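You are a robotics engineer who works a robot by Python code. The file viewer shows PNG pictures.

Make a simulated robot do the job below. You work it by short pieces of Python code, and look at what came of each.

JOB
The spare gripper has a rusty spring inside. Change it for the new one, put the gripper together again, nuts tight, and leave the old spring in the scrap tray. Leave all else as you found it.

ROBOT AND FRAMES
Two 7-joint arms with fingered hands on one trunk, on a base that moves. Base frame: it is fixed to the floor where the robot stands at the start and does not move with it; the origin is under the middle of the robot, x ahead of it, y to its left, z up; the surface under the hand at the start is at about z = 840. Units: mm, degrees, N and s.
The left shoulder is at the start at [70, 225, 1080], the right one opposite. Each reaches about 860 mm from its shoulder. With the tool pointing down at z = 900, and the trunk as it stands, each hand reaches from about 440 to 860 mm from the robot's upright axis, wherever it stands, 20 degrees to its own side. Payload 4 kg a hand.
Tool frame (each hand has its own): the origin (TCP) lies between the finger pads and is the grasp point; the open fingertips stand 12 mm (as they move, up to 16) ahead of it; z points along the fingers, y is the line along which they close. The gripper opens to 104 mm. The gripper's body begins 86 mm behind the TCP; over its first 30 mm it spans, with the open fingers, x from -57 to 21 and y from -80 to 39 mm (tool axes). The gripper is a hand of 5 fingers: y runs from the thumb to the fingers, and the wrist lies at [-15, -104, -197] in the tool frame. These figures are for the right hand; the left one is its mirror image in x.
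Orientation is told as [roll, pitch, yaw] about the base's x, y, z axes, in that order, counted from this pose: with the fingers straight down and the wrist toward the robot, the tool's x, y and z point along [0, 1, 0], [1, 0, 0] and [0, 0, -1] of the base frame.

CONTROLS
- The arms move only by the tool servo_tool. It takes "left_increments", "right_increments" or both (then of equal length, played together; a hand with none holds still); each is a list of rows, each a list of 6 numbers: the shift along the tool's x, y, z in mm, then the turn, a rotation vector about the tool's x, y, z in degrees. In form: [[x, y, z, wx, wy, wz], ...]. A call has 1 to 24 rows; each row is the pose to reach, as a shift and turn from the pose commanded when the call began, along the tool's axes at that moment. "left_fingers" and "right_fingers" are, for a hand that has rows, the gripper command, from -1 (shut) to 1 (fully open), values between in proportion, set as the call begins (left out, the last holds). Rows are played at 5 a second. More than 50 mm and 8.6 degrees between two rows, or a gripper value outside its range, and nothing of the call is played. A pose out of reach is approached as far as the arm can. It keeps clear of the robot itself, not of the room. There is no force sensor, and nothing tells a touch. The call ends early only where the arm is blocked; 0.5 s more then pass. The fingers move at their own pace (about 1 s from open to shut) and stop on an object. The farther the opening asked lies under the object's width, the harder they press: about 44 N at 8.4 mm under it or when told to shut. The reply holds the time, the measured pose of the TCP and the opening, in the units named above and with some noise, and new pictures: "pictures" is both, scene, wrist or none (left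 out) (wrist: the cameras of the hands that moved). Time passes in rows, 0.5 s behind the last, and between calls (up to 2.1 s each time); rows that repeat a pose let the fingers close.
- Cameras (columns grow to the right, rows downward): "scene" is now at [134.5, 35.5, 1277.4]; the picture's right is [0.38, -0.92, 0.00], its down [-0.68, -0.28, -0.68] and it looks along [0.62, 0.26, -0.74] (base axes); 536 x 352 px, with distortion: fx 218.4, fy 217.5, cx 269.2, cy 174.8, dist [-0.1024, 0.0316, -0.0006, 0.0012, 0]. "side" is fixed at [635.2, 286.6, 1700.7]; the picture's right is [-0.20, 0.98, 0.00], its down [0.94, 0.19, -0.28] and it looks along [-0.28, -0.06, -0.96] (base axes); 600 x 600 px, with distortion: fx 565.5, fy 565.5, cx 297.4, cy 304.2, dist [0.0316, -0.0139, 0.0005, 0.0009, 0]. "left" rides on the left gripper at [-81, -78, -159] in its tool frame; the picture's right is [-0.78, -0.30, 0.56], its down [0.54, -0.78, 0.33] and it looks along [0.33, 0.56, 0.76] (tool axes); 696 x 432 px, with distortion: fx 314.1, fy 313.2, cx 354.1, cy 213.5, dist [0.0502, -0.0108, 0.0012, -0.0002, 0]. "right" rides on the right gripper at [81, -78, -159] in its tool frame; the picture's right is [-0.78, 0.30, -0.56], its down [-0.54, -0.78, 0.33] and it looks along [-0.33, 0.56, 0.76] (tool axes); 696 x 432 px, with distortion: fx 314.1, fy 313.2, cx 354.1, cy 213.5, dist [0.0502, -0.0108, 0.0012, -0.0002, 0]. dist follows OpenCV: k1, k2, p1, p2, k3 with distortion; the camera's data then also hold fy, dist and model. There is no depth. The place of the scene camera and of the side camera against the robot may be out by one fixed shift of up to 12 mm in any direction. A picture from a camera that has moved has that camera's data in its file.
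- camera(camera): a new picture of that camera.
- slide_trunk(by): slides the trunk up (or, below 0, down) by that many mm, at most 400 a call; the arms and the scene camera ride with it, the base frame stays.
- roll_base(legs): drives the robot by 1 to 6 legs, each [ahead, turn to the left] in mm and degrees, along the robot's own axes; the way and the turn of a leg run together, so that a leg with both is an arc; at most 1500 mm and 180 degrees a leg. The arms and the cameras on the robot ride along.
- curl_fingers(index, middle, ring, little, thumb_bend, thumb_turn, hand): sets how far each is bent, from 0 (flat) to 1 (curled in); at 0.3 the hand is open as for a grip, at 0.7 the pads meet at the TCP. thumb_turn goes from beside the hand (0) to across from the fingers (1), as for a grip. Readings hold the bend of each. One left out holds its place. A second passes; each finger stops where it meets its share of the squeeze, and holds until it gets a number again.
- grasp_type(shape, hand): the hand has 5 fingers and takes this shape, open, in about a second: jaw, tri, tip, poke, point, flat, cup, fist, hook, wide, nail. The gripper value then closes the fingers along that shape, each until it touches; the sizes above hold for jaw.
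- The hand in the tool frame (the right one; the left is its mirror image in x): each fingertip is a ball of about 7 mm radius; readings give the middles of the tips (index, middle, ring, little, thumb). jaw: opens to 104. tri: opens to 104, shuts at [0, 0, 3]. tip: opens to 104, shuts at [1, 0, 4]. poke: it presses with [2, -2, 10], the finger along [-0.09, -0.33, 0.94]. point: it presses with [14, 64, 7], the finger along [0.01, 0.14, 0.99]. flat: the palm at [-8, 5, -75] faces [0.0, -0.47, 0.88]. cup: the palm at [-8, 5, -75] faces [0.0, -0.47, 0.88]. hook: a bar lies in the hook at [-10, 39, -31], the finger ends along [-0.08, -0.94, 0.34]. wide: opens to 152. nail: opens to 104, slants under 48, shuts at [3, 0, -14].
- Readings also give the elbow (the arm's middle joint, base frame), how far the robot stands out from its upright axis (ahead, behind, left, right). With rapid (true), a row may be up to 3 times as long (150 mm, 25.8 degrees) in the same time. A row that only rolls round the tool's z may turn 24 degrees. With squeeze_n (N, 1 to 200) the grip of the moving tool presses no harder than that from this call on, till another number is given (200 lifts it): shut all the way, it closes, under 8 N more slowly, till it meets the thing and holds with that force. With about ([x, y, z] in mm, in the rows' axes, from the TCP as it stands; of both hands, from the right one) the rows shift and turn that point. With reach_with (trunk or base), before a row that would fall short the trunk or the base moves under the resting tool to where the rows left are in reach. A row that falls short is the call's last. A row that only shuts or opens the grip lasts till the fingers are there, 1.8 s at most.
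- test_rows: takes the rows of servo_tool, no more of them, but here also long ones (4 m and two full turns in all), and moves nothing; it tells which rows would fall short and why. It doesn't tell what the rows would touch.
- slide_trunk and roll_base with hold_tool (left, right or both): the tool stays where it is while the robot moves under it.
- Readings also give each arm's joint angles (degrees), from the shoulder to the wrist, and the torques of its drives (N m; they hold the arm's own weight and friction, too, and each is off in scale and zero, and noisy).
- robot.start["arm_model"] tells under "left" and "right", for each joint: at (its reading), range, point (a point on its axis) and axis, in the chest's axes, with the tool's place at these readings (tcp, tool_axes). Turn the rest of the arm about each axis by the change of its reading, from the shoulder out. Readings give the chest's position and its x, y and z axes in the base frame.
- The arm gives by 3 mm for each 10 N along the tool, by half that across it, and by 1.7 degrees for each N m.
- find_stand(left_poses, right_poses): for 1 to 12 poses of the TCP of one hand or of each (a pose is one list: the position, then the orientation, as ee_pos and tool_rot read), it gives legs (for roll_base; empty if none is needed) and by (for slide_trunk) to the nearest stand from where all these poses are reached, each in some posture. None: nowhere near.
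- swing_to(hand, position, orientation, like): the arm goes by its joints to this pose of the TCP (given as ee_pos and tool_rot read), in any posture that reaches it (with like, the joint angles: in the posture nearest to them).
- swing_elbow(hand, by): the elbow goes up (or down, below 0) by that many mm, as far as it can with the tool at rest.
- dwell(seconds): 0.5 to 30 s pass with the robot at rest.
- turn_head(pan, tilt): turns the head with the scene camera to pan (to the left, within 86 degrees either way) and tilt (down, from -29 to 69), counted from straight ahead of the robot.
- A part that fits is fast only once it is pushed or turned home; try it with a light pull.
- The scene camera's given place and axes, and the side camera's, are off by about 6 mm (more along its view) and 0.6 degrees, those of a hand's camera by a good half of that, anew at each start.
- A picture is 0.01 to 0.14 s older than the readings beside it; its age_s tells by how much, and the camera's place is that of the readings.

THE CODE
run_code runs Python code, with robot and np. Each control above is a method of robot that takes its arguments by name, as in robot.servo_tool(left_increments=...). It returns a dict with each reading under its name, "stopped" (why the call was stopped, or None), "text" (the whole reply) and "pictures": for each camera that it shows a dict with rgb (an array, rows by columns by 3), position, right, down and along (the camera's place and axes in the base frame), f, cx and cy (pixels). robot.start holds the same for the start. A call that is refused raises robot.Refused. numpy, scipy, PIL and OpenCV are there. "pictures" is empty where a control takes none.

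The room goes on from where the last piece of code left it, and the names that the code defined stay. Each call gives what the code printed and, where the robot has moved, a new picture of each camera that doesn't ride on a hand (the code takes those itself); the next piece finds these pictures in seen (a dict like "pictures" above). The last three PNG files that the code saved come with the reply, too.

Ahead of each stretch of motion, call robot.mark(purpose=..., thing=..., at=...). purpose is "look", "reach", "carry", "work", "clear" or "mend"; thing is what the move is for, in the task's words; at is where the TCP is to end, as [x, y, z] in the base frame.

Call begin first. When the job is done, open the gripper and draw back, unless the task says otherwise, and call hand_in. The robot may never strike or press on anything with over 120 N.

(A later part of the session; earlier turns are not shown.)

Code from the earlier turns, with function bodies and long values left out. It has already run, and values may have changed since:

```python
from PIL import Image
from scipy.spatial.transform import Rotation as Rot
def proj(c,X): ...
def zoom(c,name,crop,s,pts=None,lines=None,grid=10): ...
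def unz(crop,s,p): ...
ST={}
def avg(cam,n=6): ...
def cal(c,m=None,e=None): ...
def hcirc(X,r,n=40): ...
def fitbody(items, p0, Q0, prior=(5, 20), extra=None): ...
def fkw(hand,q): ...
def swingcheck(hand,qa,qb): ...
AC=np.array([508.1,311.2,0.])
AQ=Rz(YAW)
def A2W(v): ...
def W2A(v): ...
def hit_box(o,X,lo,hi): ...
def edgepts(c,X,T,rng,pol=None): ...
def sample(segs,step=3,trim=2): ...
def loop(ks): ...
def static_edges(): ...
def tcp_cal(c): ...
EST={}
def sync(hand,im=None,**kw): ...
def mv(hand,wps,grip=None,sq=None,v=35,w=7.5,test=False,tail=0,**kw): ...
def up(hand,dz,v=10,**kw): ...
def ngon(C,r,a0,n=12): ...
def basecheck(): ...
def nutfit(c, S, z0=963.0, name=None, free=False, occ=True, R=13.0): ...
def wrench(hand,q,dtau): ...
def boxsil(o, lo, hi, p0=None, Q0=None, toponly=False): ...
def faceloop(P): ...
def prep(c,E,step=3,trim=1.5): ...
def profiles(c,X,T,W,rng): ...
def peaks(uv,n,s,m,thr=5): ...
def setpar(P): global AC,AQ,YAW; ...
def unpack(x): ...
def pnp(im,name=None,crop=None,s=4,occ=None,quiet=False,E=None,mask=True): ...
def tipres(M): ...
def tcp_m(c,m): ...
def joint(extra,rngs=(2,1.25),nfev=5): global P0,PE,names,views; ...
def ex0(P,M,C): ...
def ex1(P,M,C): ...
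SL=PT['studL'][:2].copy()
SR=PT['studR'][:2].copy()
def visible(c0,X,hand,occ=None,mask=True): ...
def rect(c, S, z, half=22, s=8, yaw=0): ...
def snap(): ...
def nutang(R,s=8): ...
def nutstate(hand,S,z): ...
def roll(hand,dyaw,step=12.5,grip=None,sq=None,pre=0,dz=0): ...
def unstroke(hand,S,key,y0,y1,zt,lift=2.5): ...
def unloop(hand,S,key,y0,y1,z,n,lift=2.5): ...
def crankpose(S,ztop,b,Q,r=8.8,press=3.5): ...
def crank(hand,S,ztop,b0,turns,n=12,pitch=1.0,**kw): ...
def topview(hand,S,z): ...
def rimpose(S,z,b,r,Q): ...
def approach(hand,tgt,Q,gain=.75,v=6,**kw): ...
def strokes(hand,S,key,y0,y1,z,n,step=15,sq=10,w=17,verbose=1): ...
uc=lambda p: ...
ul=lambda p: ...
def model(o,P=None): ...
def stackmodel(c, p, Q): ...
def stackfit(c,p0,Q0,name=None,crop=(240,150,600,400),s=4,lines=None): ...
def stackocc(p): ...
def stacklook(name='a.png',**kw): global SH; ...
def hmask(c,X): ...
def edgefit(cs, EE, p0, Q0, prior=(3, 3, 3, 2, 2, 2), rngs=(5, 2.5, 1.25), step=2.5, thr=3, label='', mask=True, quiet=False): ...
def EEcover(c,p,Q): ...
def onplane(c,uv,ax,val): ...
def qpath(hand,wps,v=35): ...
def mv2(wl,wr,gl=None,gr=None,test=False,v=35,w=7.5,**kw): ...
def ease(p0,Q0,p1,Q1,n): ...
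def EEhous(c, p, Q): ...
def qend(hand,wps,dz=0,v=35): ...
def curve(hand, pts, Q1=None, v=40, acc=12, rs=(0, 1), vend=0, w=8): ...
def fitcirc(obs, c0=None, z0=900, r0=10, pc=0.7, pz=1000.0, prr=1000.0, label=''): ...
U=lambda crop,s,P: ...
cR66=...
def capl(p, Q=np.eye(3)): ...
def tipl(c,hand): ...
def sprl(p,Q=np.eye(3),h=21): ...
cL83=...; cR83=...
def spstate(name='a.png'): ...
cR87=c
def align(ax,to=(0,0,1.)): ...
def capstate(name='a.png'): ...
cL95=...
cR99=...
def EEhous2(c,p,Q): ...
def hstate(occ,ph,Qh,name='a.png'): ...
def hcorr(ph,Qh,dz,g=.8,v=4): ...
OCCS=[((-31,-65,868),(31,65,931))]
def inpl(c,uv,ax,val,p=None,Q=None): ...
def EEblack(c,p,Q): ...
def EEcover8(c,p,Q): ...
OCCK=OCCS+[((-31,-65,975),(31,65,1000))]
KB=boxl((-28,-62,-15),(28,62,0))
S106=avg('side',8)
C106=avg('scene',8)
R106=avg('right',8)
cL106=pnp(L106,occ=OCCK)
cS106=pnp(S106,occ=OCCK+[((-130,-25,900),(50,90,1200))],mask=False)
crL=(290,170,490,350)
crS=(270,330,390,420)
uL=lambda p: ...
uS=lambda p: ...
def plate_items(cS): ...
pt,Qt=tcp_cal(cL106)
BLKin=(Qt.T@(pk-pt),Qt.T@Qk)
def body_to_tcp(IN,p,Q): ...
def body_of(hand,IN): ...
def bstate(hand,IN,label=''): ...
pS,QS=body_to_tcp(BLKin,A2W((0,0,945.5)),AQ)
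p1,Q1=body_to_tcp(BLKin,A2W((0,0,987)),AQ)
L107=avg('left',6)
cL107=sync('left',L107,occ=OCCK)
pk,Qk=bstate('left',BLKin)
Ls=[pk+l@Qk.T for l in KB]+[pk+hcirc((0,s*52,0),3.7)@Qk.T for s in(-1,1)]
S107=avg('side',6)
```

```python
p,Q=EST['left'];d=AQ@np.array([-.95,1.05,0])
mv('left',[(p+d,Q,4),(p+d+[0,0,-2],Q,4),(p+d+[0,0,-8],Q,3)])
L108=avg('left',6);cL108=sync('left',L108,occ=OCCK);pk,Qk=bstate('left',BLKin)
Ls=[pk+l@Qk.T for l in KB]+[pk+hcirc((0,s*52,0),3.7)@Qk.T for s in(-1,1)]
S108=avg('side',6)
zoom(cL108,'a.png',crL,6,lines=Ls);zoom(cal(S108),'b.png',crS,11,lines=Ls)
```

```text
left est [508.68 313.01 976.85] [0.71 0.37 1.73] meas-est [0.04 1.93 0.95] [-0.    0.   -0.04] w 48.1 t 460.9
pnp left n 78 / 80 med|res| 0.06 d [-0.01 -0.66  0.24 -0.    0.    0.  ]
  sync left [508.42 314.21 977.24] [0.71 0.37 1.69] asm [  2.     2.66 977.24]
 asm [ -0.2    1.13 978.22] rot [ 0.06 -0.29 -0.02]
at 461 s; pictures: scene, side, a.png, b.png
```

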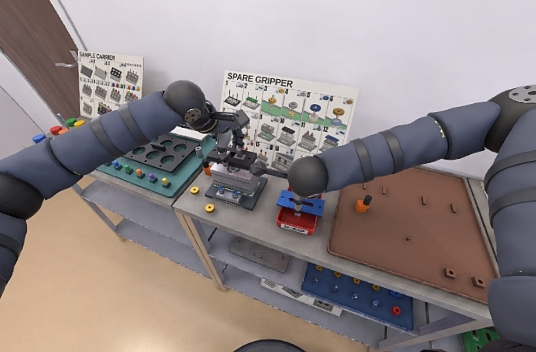

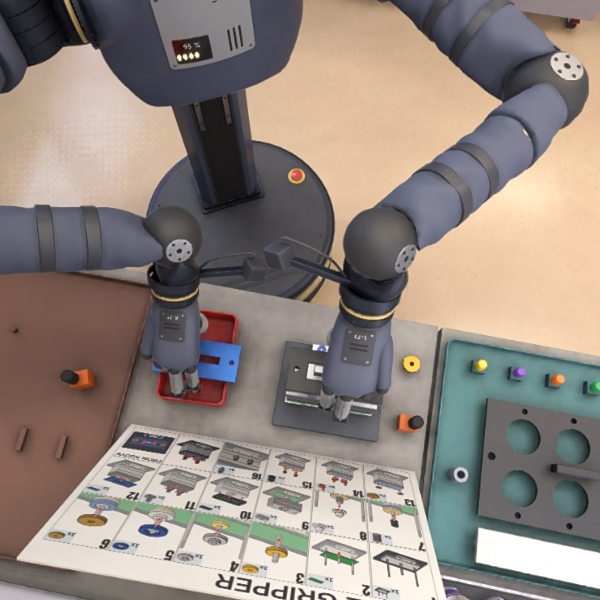

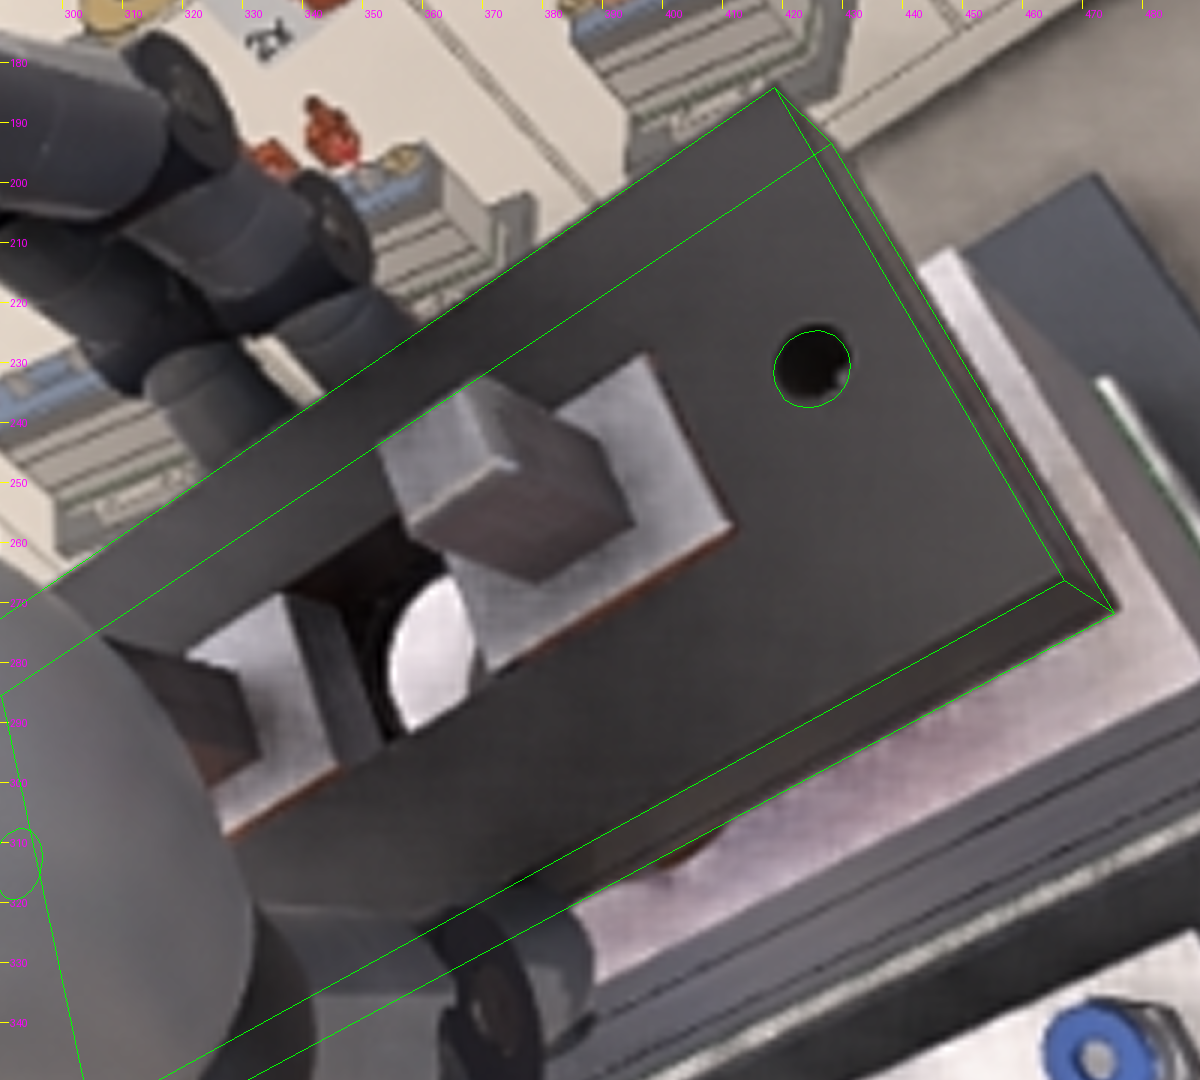

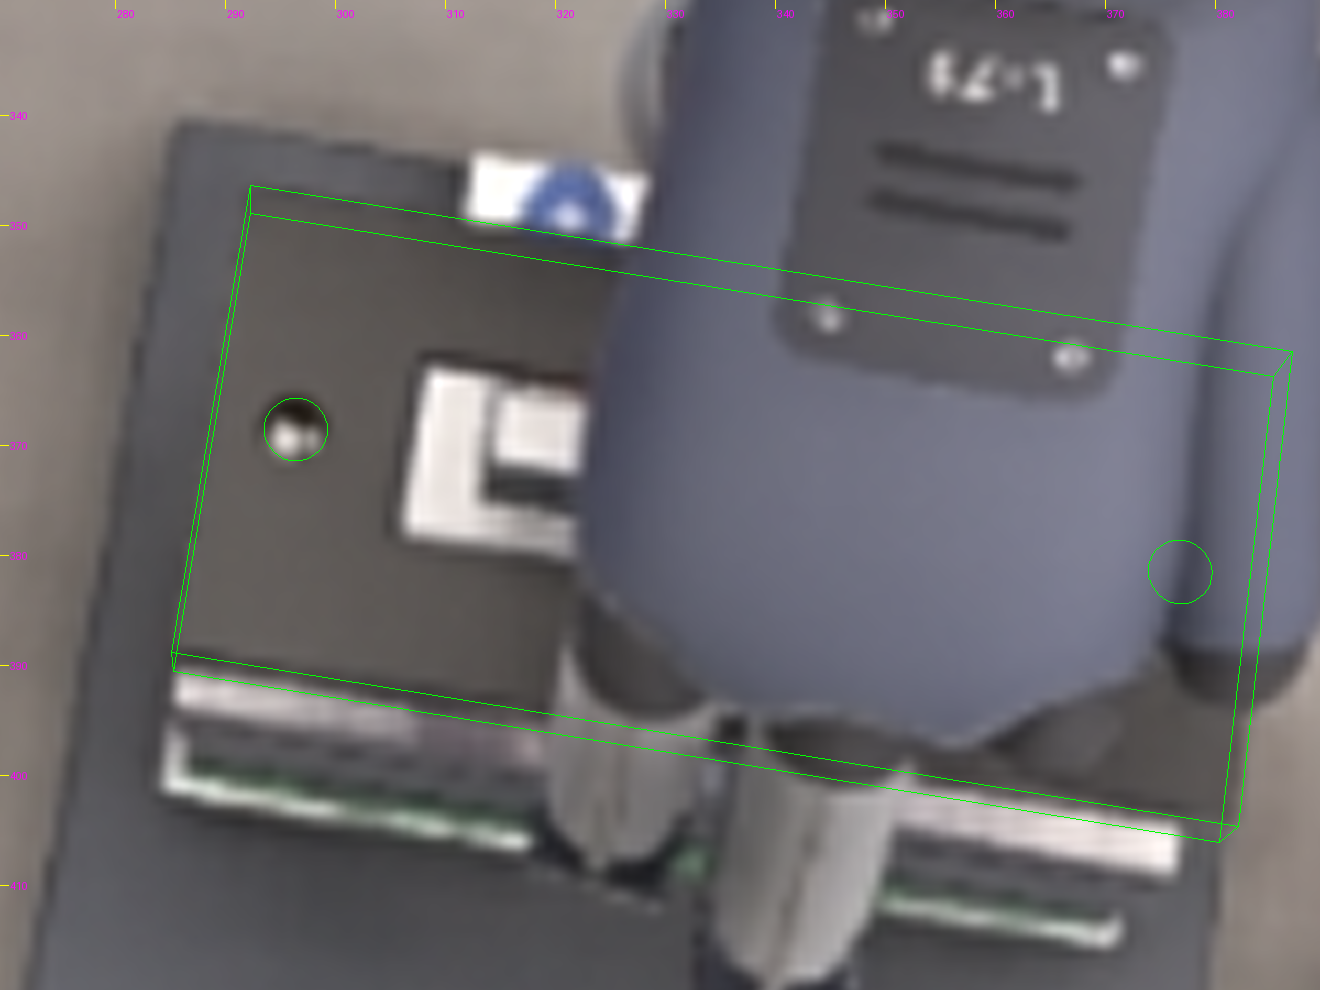

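```python
p,Q=EST['left'];d=AQ@np.array([.1,-.7,0])
mv('left',[(p+d+[0,0,-4],Q,4),(p+d+[0,0,-19],Q,5)])
L109=avg('left',6);cL109=sync('left',L109,occ=OCCS+[((-31,-65,940),(31,65,965))]);pk,Qk=bstate('left',BLKin)
Ls=[pk+l@Qk.T for l in KB]+[pk+hcirc((0,s*52,0),3.7)@Qk.T for s in(-1,1)]
C109=avg('scene',6)
zoom(cL109,'a.png',crL,6,lines=Ls);zoom(cal(C109),'b.png',(195,130,275,200),14,lines=Ls)
```

```text
left est [508.55 313.52 958.24] [0.71 0.37 1.69] meas-est [-0.13  0.73  8.1 ] [ 0.02 -0.56  0.03] w 48.7 t 462.2
pnp left n 78 / 80 med|res| 0.07 d [-0.24 -0.28  0.76  0.01  0.01  0.01]
  sync left [508.35 313.26 966.46] [ 0.73 -0.19  1.72] asm [  1.9    1.71 966.46]
 asm [ -0.31   0.17 967.41] rot [ 0.08 -0.84  0.02]
at 462 s; pictures: scene, side, a.png, b.png
```

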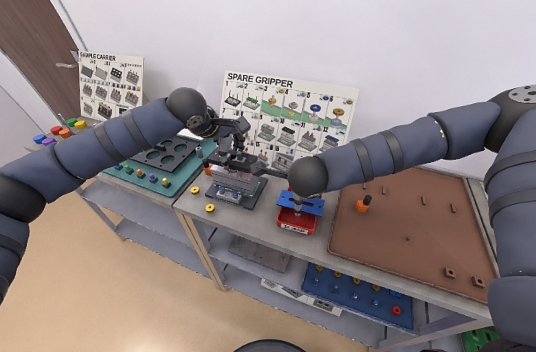

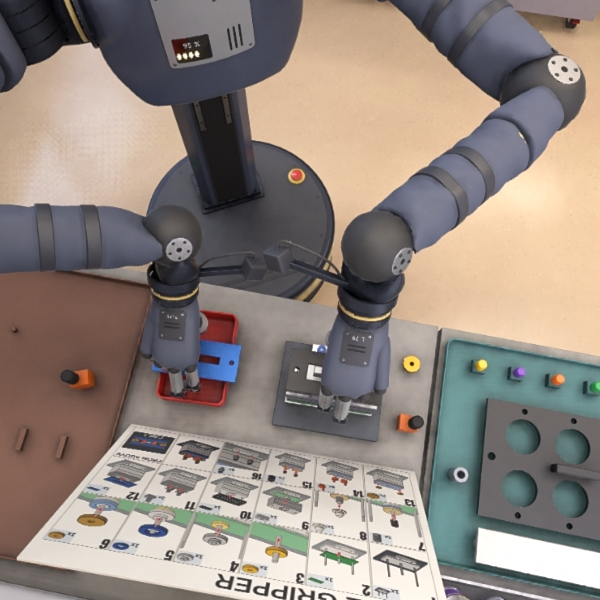

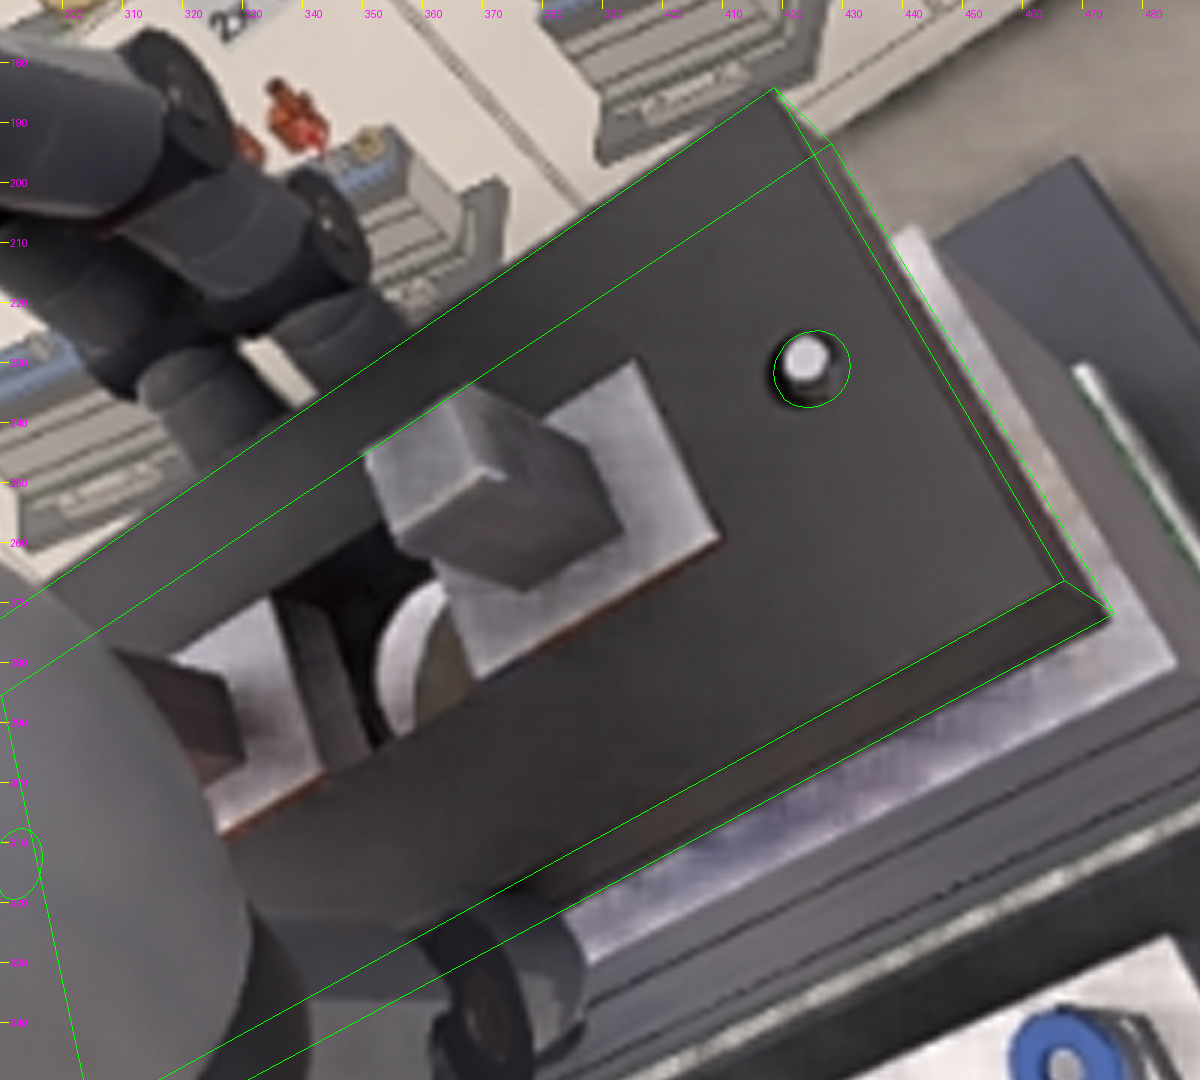

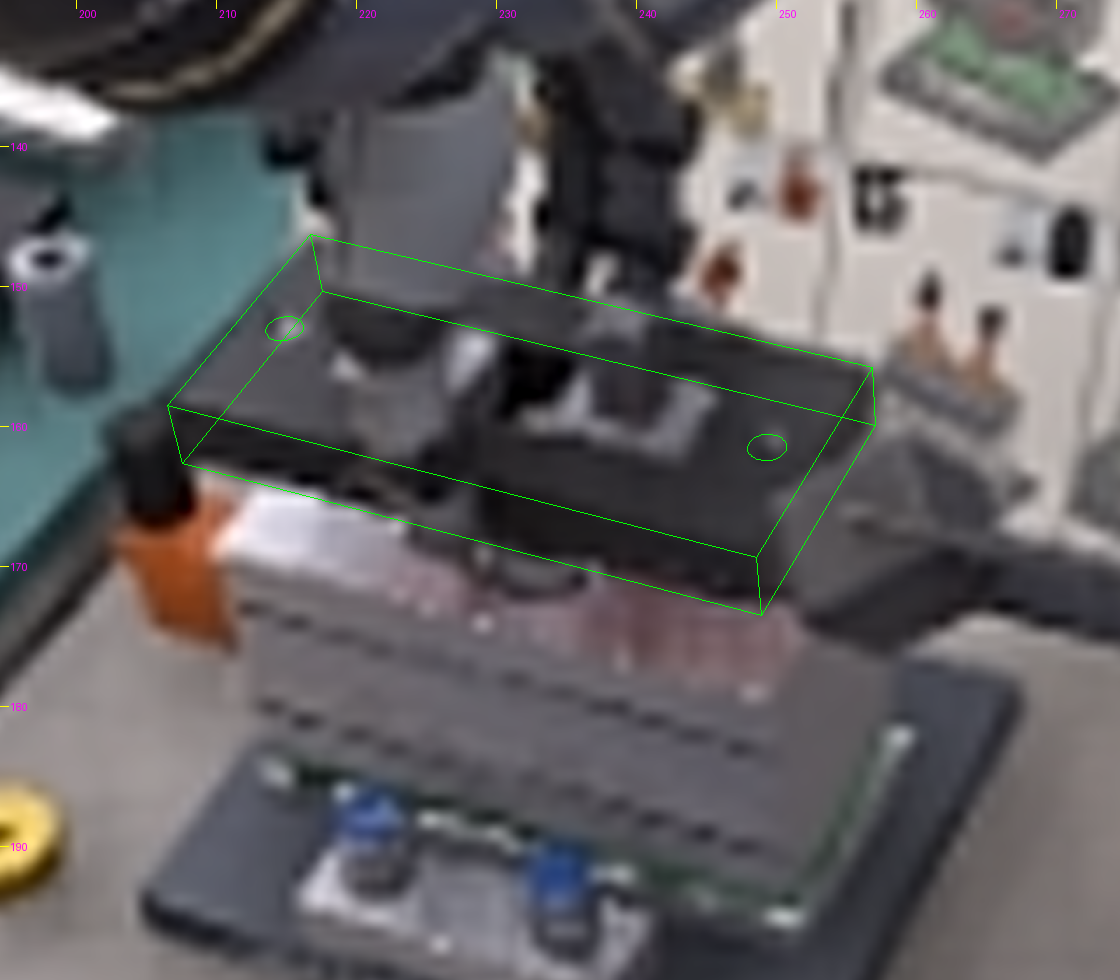

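```python
print(ST['text'])
print(cal(L109)['position'],cal(avg('right',2))['position'])
C=cal(C109);zoom(C,'a.png',(150,60,350,220),6)
S109=avg('side',6);zoom(cal(S109),'b.png',(130,190,430,450),4)
```

```text
time_s: 462.2
left_ee_pos: [508.2, 315.0, 967.0]
left_tool_rot: [0.7, -0.2, 1.8]
left_grip_width: 48.7
left_shape: tri
left_bend: [0.52, 0.52, 1.0, 1.0, 0.51, 1.0]
left_fingertips: [[-8.6, 30.9, 4.1], [9.5, 31.0, 4.0], [25.1, -5.1, -64.6], [37.1, -6.1, -70.7], [-0.6, -35.1, 2.9]]
left_joint angles: [84.2, 26.2, -78.1, 94.1, 61.3, -71.1, 40.6]
left_joint torques: [11.01, 0.52, 5.07, 1.39, 0.19, -0.23, 0.19]
left_elbow: [146.2, 491.0, 1113.0]
right_ee_pos: [502.4, 109.3, 881.2]
right_tool_rot: [0.0, 0.0, 3.7]
right_grip_width: 71.7
right_shape: tri
right_bend: [0.43, 0.43, 0.95, 0.96, 0.43, 0.99]
right_fingertips: [[8.7, 42.1, 3.6], [-9.4, 41.6, 4.3], [-24.4, -7.3, -55.1], [-36.1, -7.7, -62.6], [-0.4, -41.8, 2.9]]
right_joint angles: [104.7, 35.8, -118.8, 122.8, -125.2, 82.9, -60.4]
right_joint torques: [12.46, -2.2, 5.12, -1.8, -0.92, 0.42, 0.5]
right_elbow: [496.8, -178.6, 1200.8]
left joints allow a turn about the tool's z of: [110.0, -140.0]
trunk travel left (down, up): [-637.0, 303.0]
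robot x, y, heading: [-2.0, -2.9, 29.8]
stands out: [663.0, 270.0, 423.0, 479.0]
chest position: [-1.2, 0.5, 1138.6]
chest axes: [[0.8671, 0.4982, 0.001], [-0.4982, 0.8671, 0.0001], [-0.0008, -0.0005, 1.0]]
head pan, tilt: [-8.1, 44.9]
[ 431.45  223.24 1124.18] [ 415.17  190.2  1046.75]
at 462 s; pictures: a.png, b.png
```

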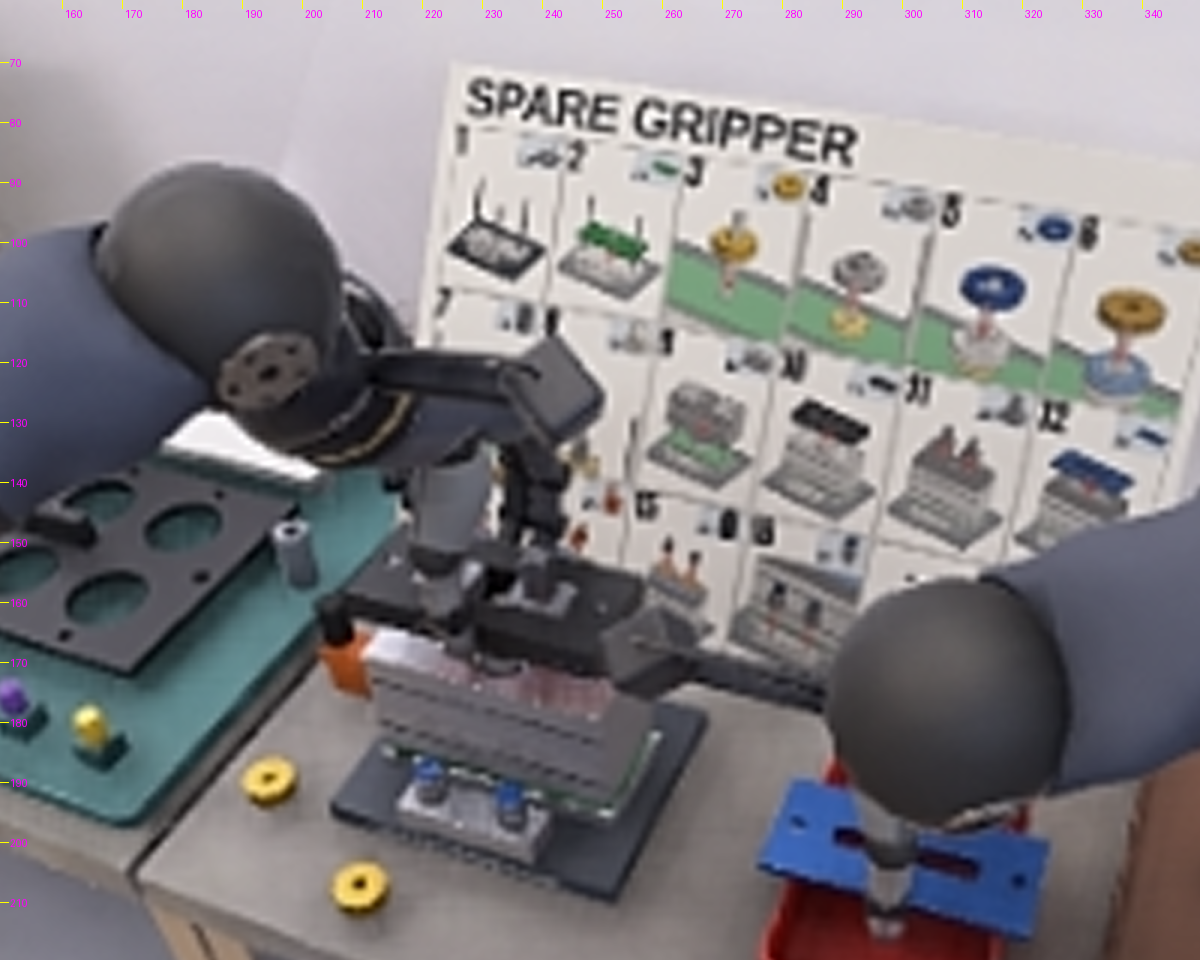

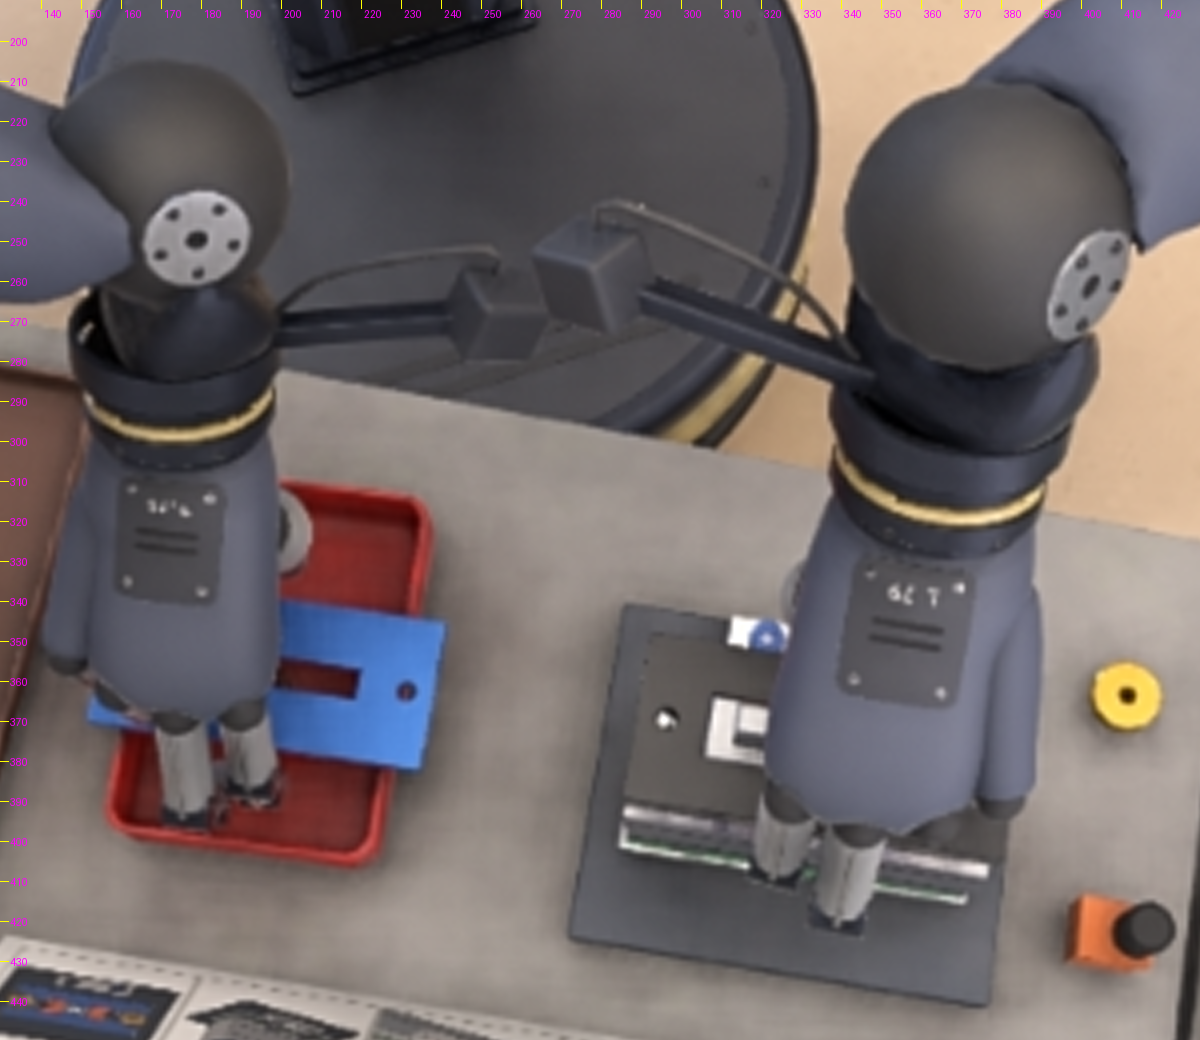

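```python
for k in ['CAPT','FB','FT','TP','tq0','tqa','tqh','tq0r']:
    print(k,globals()[k])
R109=avg('right',6);zoom(cal(R109),'a.png',(0,0,260,200),5)
zoom(cal(C106),'b.png',(210,150,260,185),24,lines=[hcirc(A2W((0,0,z)),r) for z,r in((930.2,17),(940,8),(945,8),(950,8))])
zoom(cal(C109),'c.png',(200,140,265,190),18)
```

```text
CAPT (0, -8.2, 55.5)
FB [[ 14.     0.     0.  ]
 [ 13.96   1.1    0.  ]
 [ 13.83   2.19   0.  ]
 [ 13.61   3.27   0.  ]
 [ 13.31   4.33   0.  ]
 [ 12.93   5.36   0.  ]
 [ 12.47   6.36   0.  ]
 [ 11.94   7.31   0.  ]
 [ 11.33   8.23   0.  ]
 [ 10.65   9.09   0.  ]
 [  9.9    9.9    0.  ]
 [  9.09  10.65   0.  ]
 [  8.23  11.33   0.  ]
 [  7.31  11.94   0.  ]
 [  6.36  12.47   0.  ]
 [  5.36  12.93   0.  ]
 [  4.33  13.31   0.  ]
 [  3.27  13.61   0.  ]
 [  2.19  13.83   0.  ]
 [  1.1   13.96   0.  ]
 [  0.    14.     0.  ]
 [ -1.1   13.96   0.  ]
 [ -2.19  13.83   0.  ]
 [ -3.27  13.61   0.  ]
 [ -4.33  13.31   0.  ]
 [ -5.36  12.93   0.  ]
 [ -6.36  12.47   0.  ]
 [ -7.31  11.94   0.  ]
 [ -8.23  11.33   0.  ]
 [ -9.09  10.65   0.  ]
 [ -9.9    9.9    0.  ]
 [-10.65   9.09   0.  ]
 [-11.33   8.23   0.  ]
 [-11.94   7.31   0.  ]
 [-12.47   6.36   0.  ]
 [-12.93   5.36   0.  ]
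 [-13.31   4.33   0.  ]
 [-13.61   3.27   0.  ]
 [-13.83   2.19   0.  ]
 [-13.96   1.1    0.  ]
 [-14.     0.     0.  ]
 [-13.96  -1.1    0.  ]
 [-13.83  -2.19   0.  ]
 [-13.61  -3.27   0.  ]
 [-13.31  -4.33   0.  ]
 [-12.93  -5.36   0.  ]
 [-12.47  -6.36   0.  ]
 [-11.94  -7.31   0.  ]
 [-11.33  -8.23   0.  ]
 [-10.65  -9.09   0.  ]
 [ -9.9   -9.9    0.  ]
 [ -9.09 -10.65   0.  ]
 [ -8.23 -11.33   0.  ]
 [ -7.31 -11.94   0.  ]
 [ -6.36 -12.47   0.  ]
 [ -5.36 -12.93   0.  ]
 [ -4.33 -13.31   0.  ]
 [ -3.27 -13.61   0.  ]
 [ -2.19 -13.83   0.  ]
 [ -1.1  -13.96   0.  ]
 [ -0.   -14.     0.  ]
 [  1.1  -13.96   0.  ]
 [  2.19 -13.83   0.  ]
 [  3.27 -13.61   0.  ]
 [  4.33 -13.31   0.  ]
 [  5.36 -12.93   0.  ]
 [  6.36 -12.47   0.  ]
 [  7.31 -11.94   0.  ]
 [  8.23 -11.33   0.  ]
 [  9.09 -10.65   0.  ]
 [  9.9   -9.9    0.  ]
 [ 10.65  -9.09   0.  ]
 [ 11.33  -8.23   0.  ]
 [ 11.94  -7.31   0.  ]
 [ 12.47  -6.36   0.  ]
 [ 12.93  -5.36   0.  ]
 [ 13.31  -4.33   0.  ]
 [ 13.61  -3.27   0.  ]
 [ 13.83  -2.19   0.  ]
 [ 13.96  -1.1    0.  ]
 [ 14.    -0.     0.  ]]
FT [[ 14.     0.     3.6 ]
 [ 13.96   1.1    3.6 ]
 [ 13.83   2.19   3.6 ]
 [ 13.61   3.27   3.6 ]
 [ 13.31   4.33   3.6 ]
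 [ 12.93   5.36   3.6 ]
 [ 12.47   6.36   3.6 ]
 [ 11.94   7.31   3.6 ]
 [ 11.33   8.23   3.6 ]
 [ 10.65   9.09   3.6 ]
 [  9.9    9.9    3.6 ]
 [  9.09  10.65   3.6 ]
 [  8.23  11.33   3.6 ]
 [  7.31  11.94   3.6 ]
 [  6.36  12.47   3.6 ]
 [  5.36  12.93   3.6 ]
 [  4.33  13.31   3.6 ]
 [  3.27  13.61   3.6 ]
 [  2.19  13.83   3.6 ]
 [  1.1   13.96   3.6 ]
 [  0.    14.     3.6 ]
 [ -1.1   13.96   3.6 ]
 [ -2.19  13.83   3.6 ]
 [ -3.27  13.61   3.6 ]
 [ -4.33  13.31   3.6 ]
 [ -5.36  12.93   3.6 ]
 [ -6.36  12.47   3.6 ]
 [ -7.31  11.94   3.6 ]
 [ -8.23  11.33   3.6 ]
 [ -9.09  10.65   3.6 ]
 [ -9.9    9.9    3.6 ]
 [-10.65   9.09   3.6 ]
 [-11.33   8.23   3.6 ]
 [-11.94   7.31   3.6 ]
 [-12.47   6.36   3.6 ]
 [-12.93   5.36   3.6 ]
 [-13.31   4.33   3.6 ]
 [-13.61   3.27   3.6 ]
 [-13.83   2.19   3.6 ]
 [-13.96   1.1    3.6 ]
 [-14.     0.     3.6 ]
 [-13.96  -1.1    3.6 ]
 [-13.83  -2.19   3.6 ]
 [-13.61  -3.27   3.6 ]
 [-13.31  -4.33   3.6 ]
 [-12.93  -5.36   3.6 ]
 [-12.47  -6.36   3.6 ]
 [-11.94  -7.31   3.6 ]
 [-11.33  -8.23   3.6 ]
 [-10.65  -9.09   3.6 ]
 [ -9.9   -9.9    3.6 ]
 [ -9.09 -10.65   3.6 ]
 [ -8.23 -11.33   3.6 ]
 [ -7.31 -11.94   3.6 ]
 [ -6.36 -12.47   3.6 ]
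 [ -5.36 -12.93   3.6 ]
 [ -4.33 -13.31   3.6 ]
 [ -3.27 -13.61   3.6 ]
 [ -2.19 -13.83   3.6 ]
 [ -1.1  -13.96   3.6 ]
 [ -0.   -14.     3.6 ]
 [  1.1  -13.96   3.6 ]
 [  2.19 -13.83   3.6 ]
 [  3.27 -13.61   3.6 ]
 [  4.33 -13.31   3.6 ]
 [  5.36 -12.93   3.6 ]
 [  6.36 -12.47   3.6 ]
 [  7.31 -11.94   3.6 ]
 [  8.23 -11.33   3.6 ]
 [  9.09 -10.65   3.6 ]
 [  9.9   -9.9    3.6 ]
 [ 10.65  -9.09   3.6 ]
 [ 11.33  -8.23   3.6 ]
 [ 11.94  -7.31   3.6 ]
 [ 12.47  -6.36   3.6 ]
 [ 12.93  -5.36   3.6 ]
 [ 13.31  -4.33   3.6 ]
 [ 13.61  -3.27   3.6 ]
 [ 13.83  -2.19   3.6 ]
 [ 13.96  -1.1    3.6 ]
 [ 14.    -0.     3.6 ]]
TP [[ 5.2   0.   21.2 ]
 [ 5.17  0.54 21.2 ]
 [ 5.09  1.08 21.2 ]
 [ 4.95  1.61 21.2 ]
 [ 4.75  2.12 21.2 ]
 [ 4.5   2.6  21.2 ]
 [ 4.21  3.06 21.2 ]
 [ 3.86  3.48 21.2 ]
 [ 3.48  3.86 21.2 ]
 [ 3.06  4.21 21.2 ]
 [ 2.6   4.5  21.2 ]
 [ 2.12  4.75 21.2 ]
 [ 1.61  4.95 21.2 ]
 [ 1.08  5.09 21.2 ]
 [ 0.54  5.17 21.2 ]
 [ 0.    5.2  21.2 ]
 [-0.54  5.17 21.2 ]
 [-1.08  5.09 21.2 ]
 [-1.61  4.95 21.2 ]
 [-2.12  4.75 21.2 ]
 [-2.6   4.5  21.2 ]
 [-3.06  4.21 21.2 ]
 [-3.48  3.86 21.2 ]
 [-3.86  3.48 21.2 ]
 [-4.21  3.06 21.2 ]
 [-4.5   2.6  21.2 ]
 [-4.75  2.12 21.2 ]
 [-4.95  1.61 21.2 ]
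 [-5.09  1.08 21.2 ]
 [-5.17  0.54 21.2 ]
 [-5.2   0.   21.2 ]
 [-5.17 -0.54 21.2 ]
 [-5.09 -1.08 21.2 ]
 [-4.95 -1.61 21.2 ]
 [-4.75 -2.12 21.2 ]
 [-4.5  -2.6  21.2 ]
 [-4.21 -3.06 21.2 ]
 [-3.86 -3.48 21.2 ]
 [-3.48 -3.86 21.2 ]
 [-3.06 -4.21 21.2 ]
 [-2.6  -4.5  21.2 ]
 [-2.12 -4.75 21.2 ]
 [-1.61 -4.95 21.2 ]
 [-1.08 -5.09 21.2 ]
 [-0.54 -5.17 21.2 ]
 [-0.   -5.2  21.2 ]
 [ 0.54 -5.17 21.2 ]
 [ 1.08 -5.09 21.2 ]
 [ 1.61 -4.95 21.2 ]
 [ 2.12 -4.75 21.2 ]
 [ 2.6  -4.5  21.2 ]
 [ 3.06 -4.21 21.2 ]
 [ 3.48 -3.86 21.2 ]
 [ 3.86 -3.48 21.2 ]
 [ 4.21 -3.06 21.2 ]
 [ 4.5  -2.6  21.2 ]
 [ 4.75 -2.12 21.2 ]
 [ 4.95 -1.61 21.2 ]
 [ 5.09 -1.08 21.2 ]
 [ 5.17 -0.54 21.2 ]
 [ 5.2  -0.   21.2 ]]
tq0 [16.29  0.73  8.29 -1.24 -0.48  0.56  0.23]
tqa [14.11 -5.87 10.1  -2.32 -1.55 -0.44  0.64]
tqh [22.    1.9   7.66 -5.12 -1.77  0.35  0.5 ]
tq0r [17.48 -1.09  5.82 -2.32 -0.72  0.2   0.52]
at 462 s; pictures: a.png, b.png, c.png
```

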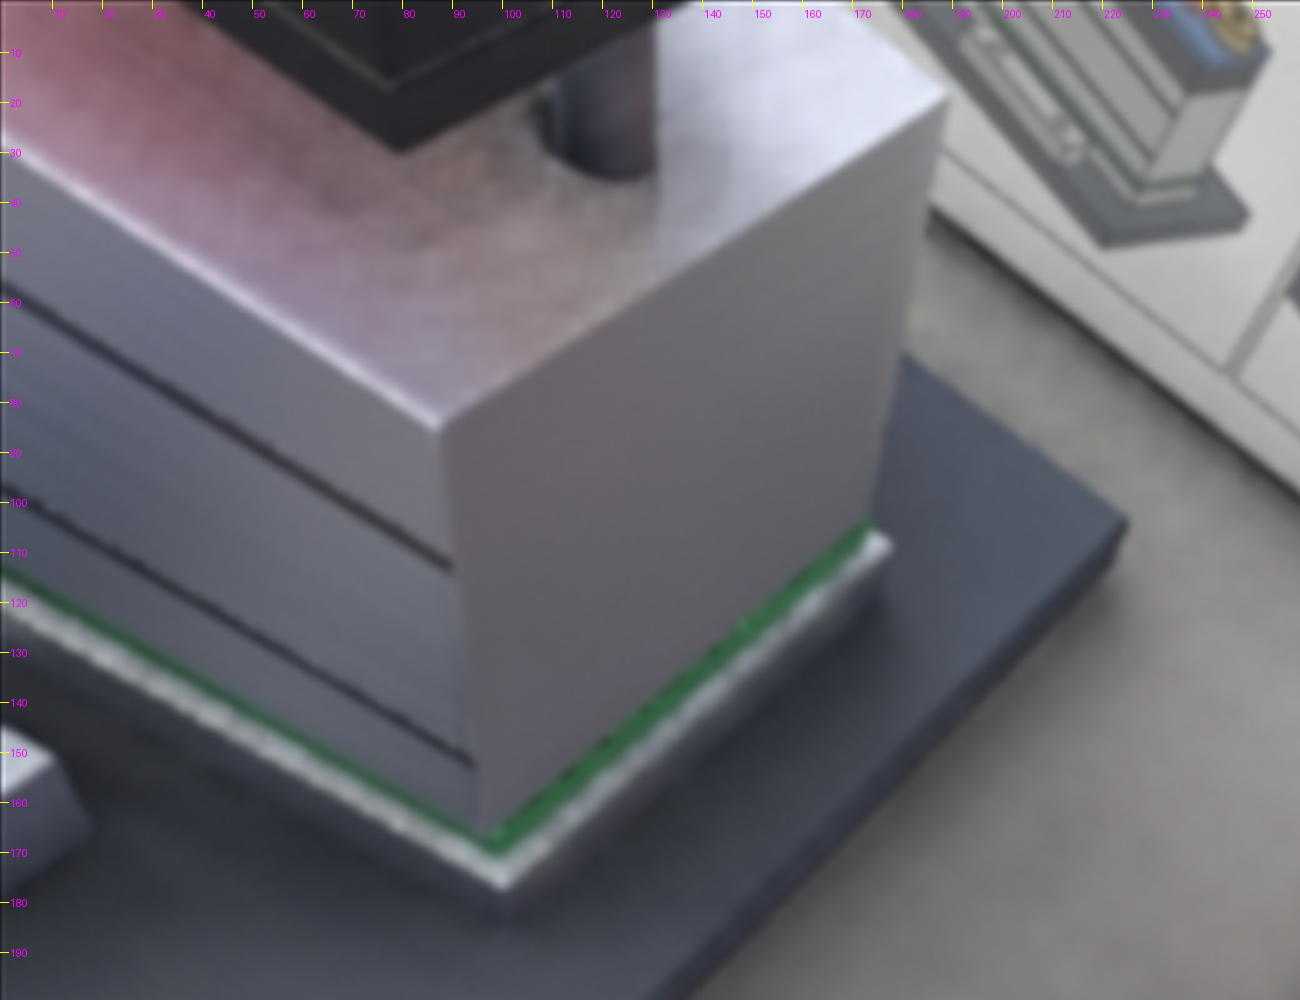

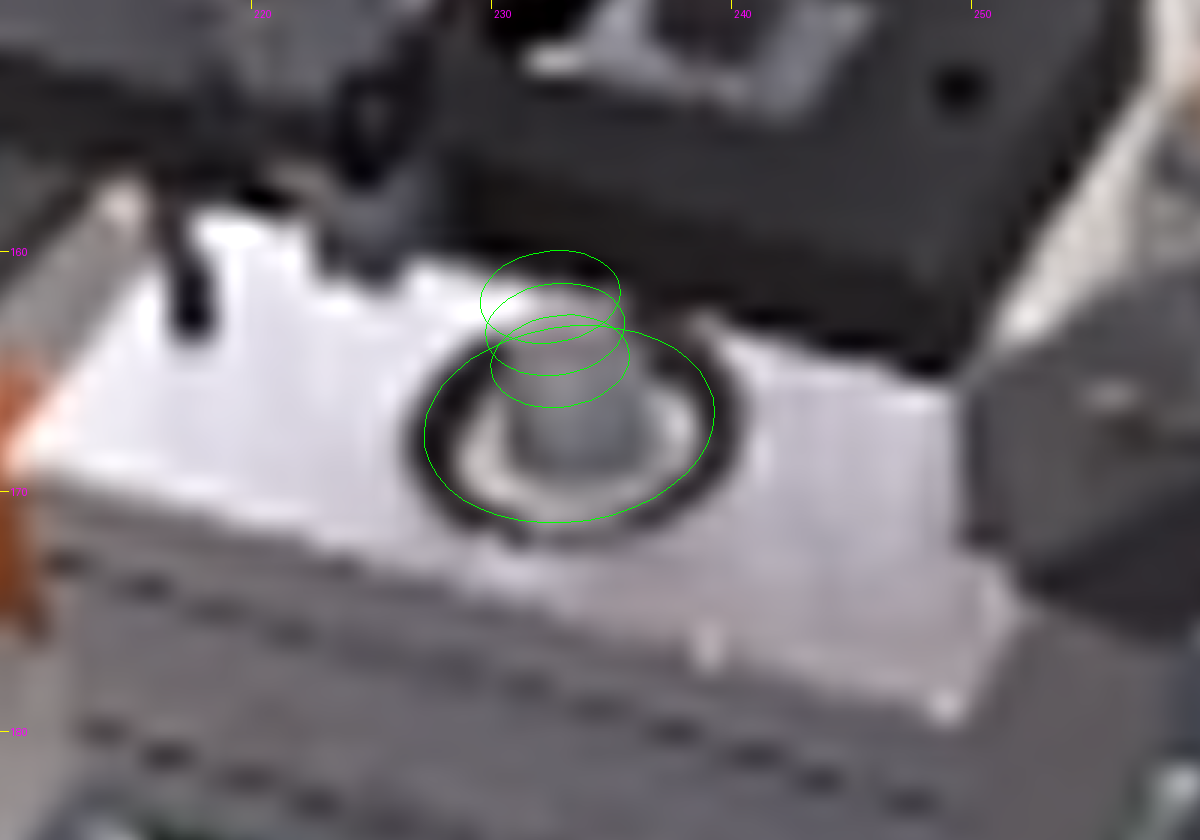

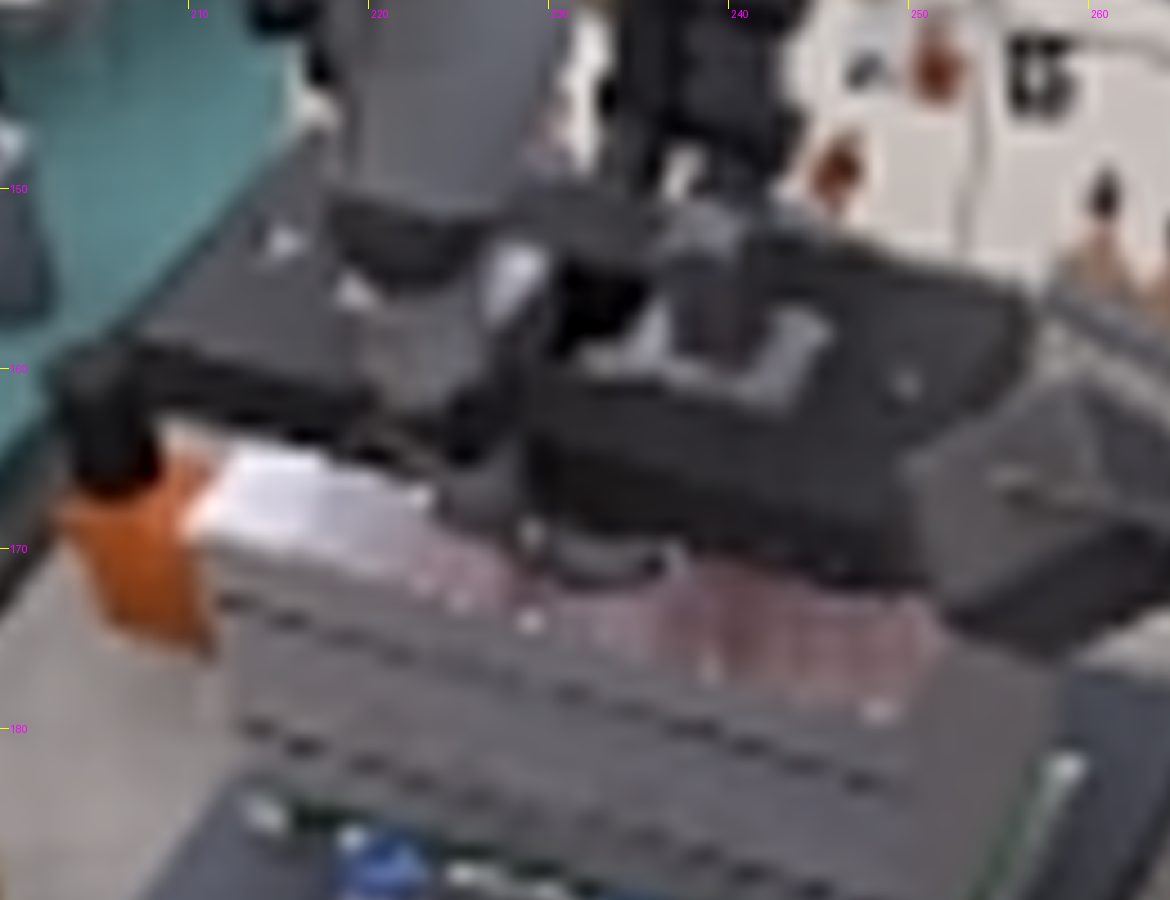

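```python
def studl(S): return [hcirc((*S,z),r) for z,r in((968.9,2),(952,3),(945,3),(930.2,3))]
W=Image.new('RGB',(1600,1000))
i=0
for nm,c,S in (('cR83',cR83,SR),('cR87',cR87,SR),('cR66',cR66,SR),('cL83',cL83,SL),('cL95',cL95,SL),('cR99',cR99,SR)):
    u=proj(c,[(*S,948)])[0];print(nm,u,c['position'])
    if not(0<u[0]<696 and 0<u[1]<432): continue
    a=zoom(c,None,(u[0]-33,u[1]-55,u[0]+33,u[1]+55),8,pts=[(*S,z) for z in(968.9,960,952,945,930)])
    W.paste(a,((i%3)*533,(i//3)*500)) if False else W.paste(a,(i*533,0))
    i+=1
    if i==3: W.save('a.png');W=Image.new('RGB',(1600,900));i=0
if i: W.save('b.png')
```

```text
cR83 [401.73 321.32] [ 412.14  383.25 1119.71]
cR87 [399.9  325.45] [ 413.81  382.09 1120.57]
cR66 [371.82 325.27] [ 412.55  379.84 1153.47]
cL83 [486.61  82.51] [ 340.56  482.16 1169.98]
cL95 [416.83 125.  ] [ 359.41  490.23 1159.  ]
cR99 [340.79 321.63] [ 424.33  392.9  1201.66]
at 462 s; pictures: a.png
```

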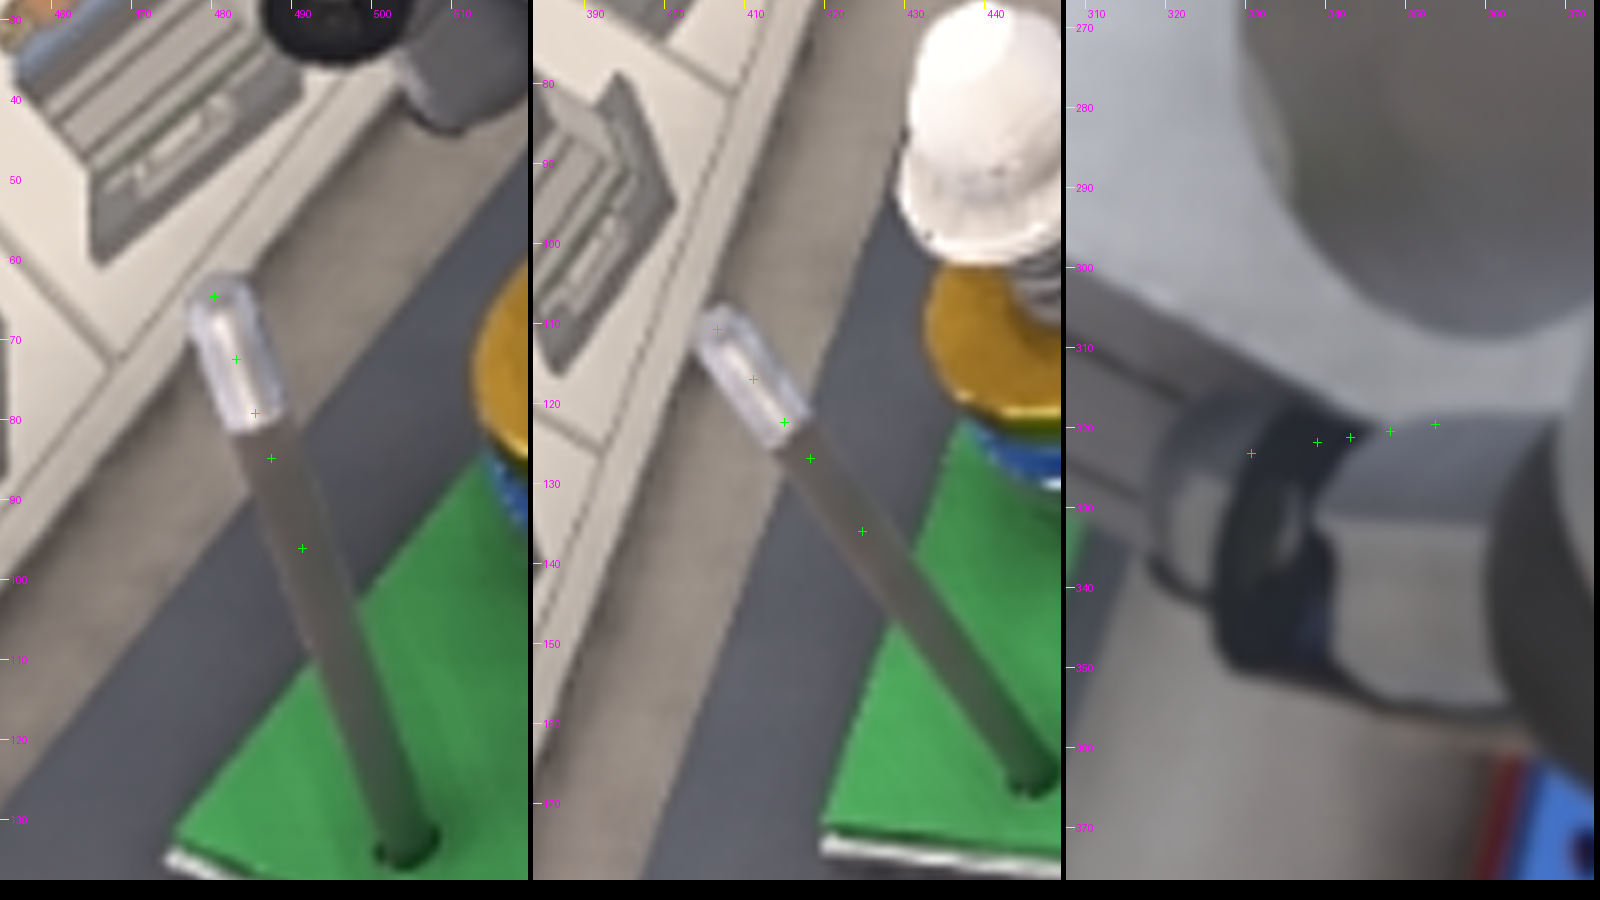

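```python
cR109=pnp(R109,occ=OCCS+[((-31,-65,950),(31,65,970))]);cS109=pnp(S109,occ=OCCS+[((-130,-25,900),(50,90,1200)),((-31,-65,950),(31,65,970))],mask=False)
pk,Qk=body_of('left',BLKin)
Ls=[pk+l@Qk.T for l in KB]+[pk+hcirc((0,s*52,0),3.7)@Qk.T for s in(-1,1)]+[hcirc((*SR,968.9),2)]
zoom(cL109,'a.png',(395,175,485,285),12,lines=Ls[-1:]);zoom(cS109,'b.png',(275,340,385,415),13,lines=Ls);zoom(cR109,'c.png',(20,0,200,100),7,lines=Ls+[A2W(l+[0,0,930.2]) for l in KB[1:2]]+[hcirc((*SR,930.2),3)])
```

```text
pnp right n 43 / 43 med|res| 0.11 d [ 0.88 -1.6   0.21 -0.02 -0.01 -0.02]
pnp side n 70 / 73 med|res| 0.13 d [-0.07 -0.02 -0.28 -0.    0.   -0.  ]
at 462 s; pictures: a.png, b.png, c.png
```

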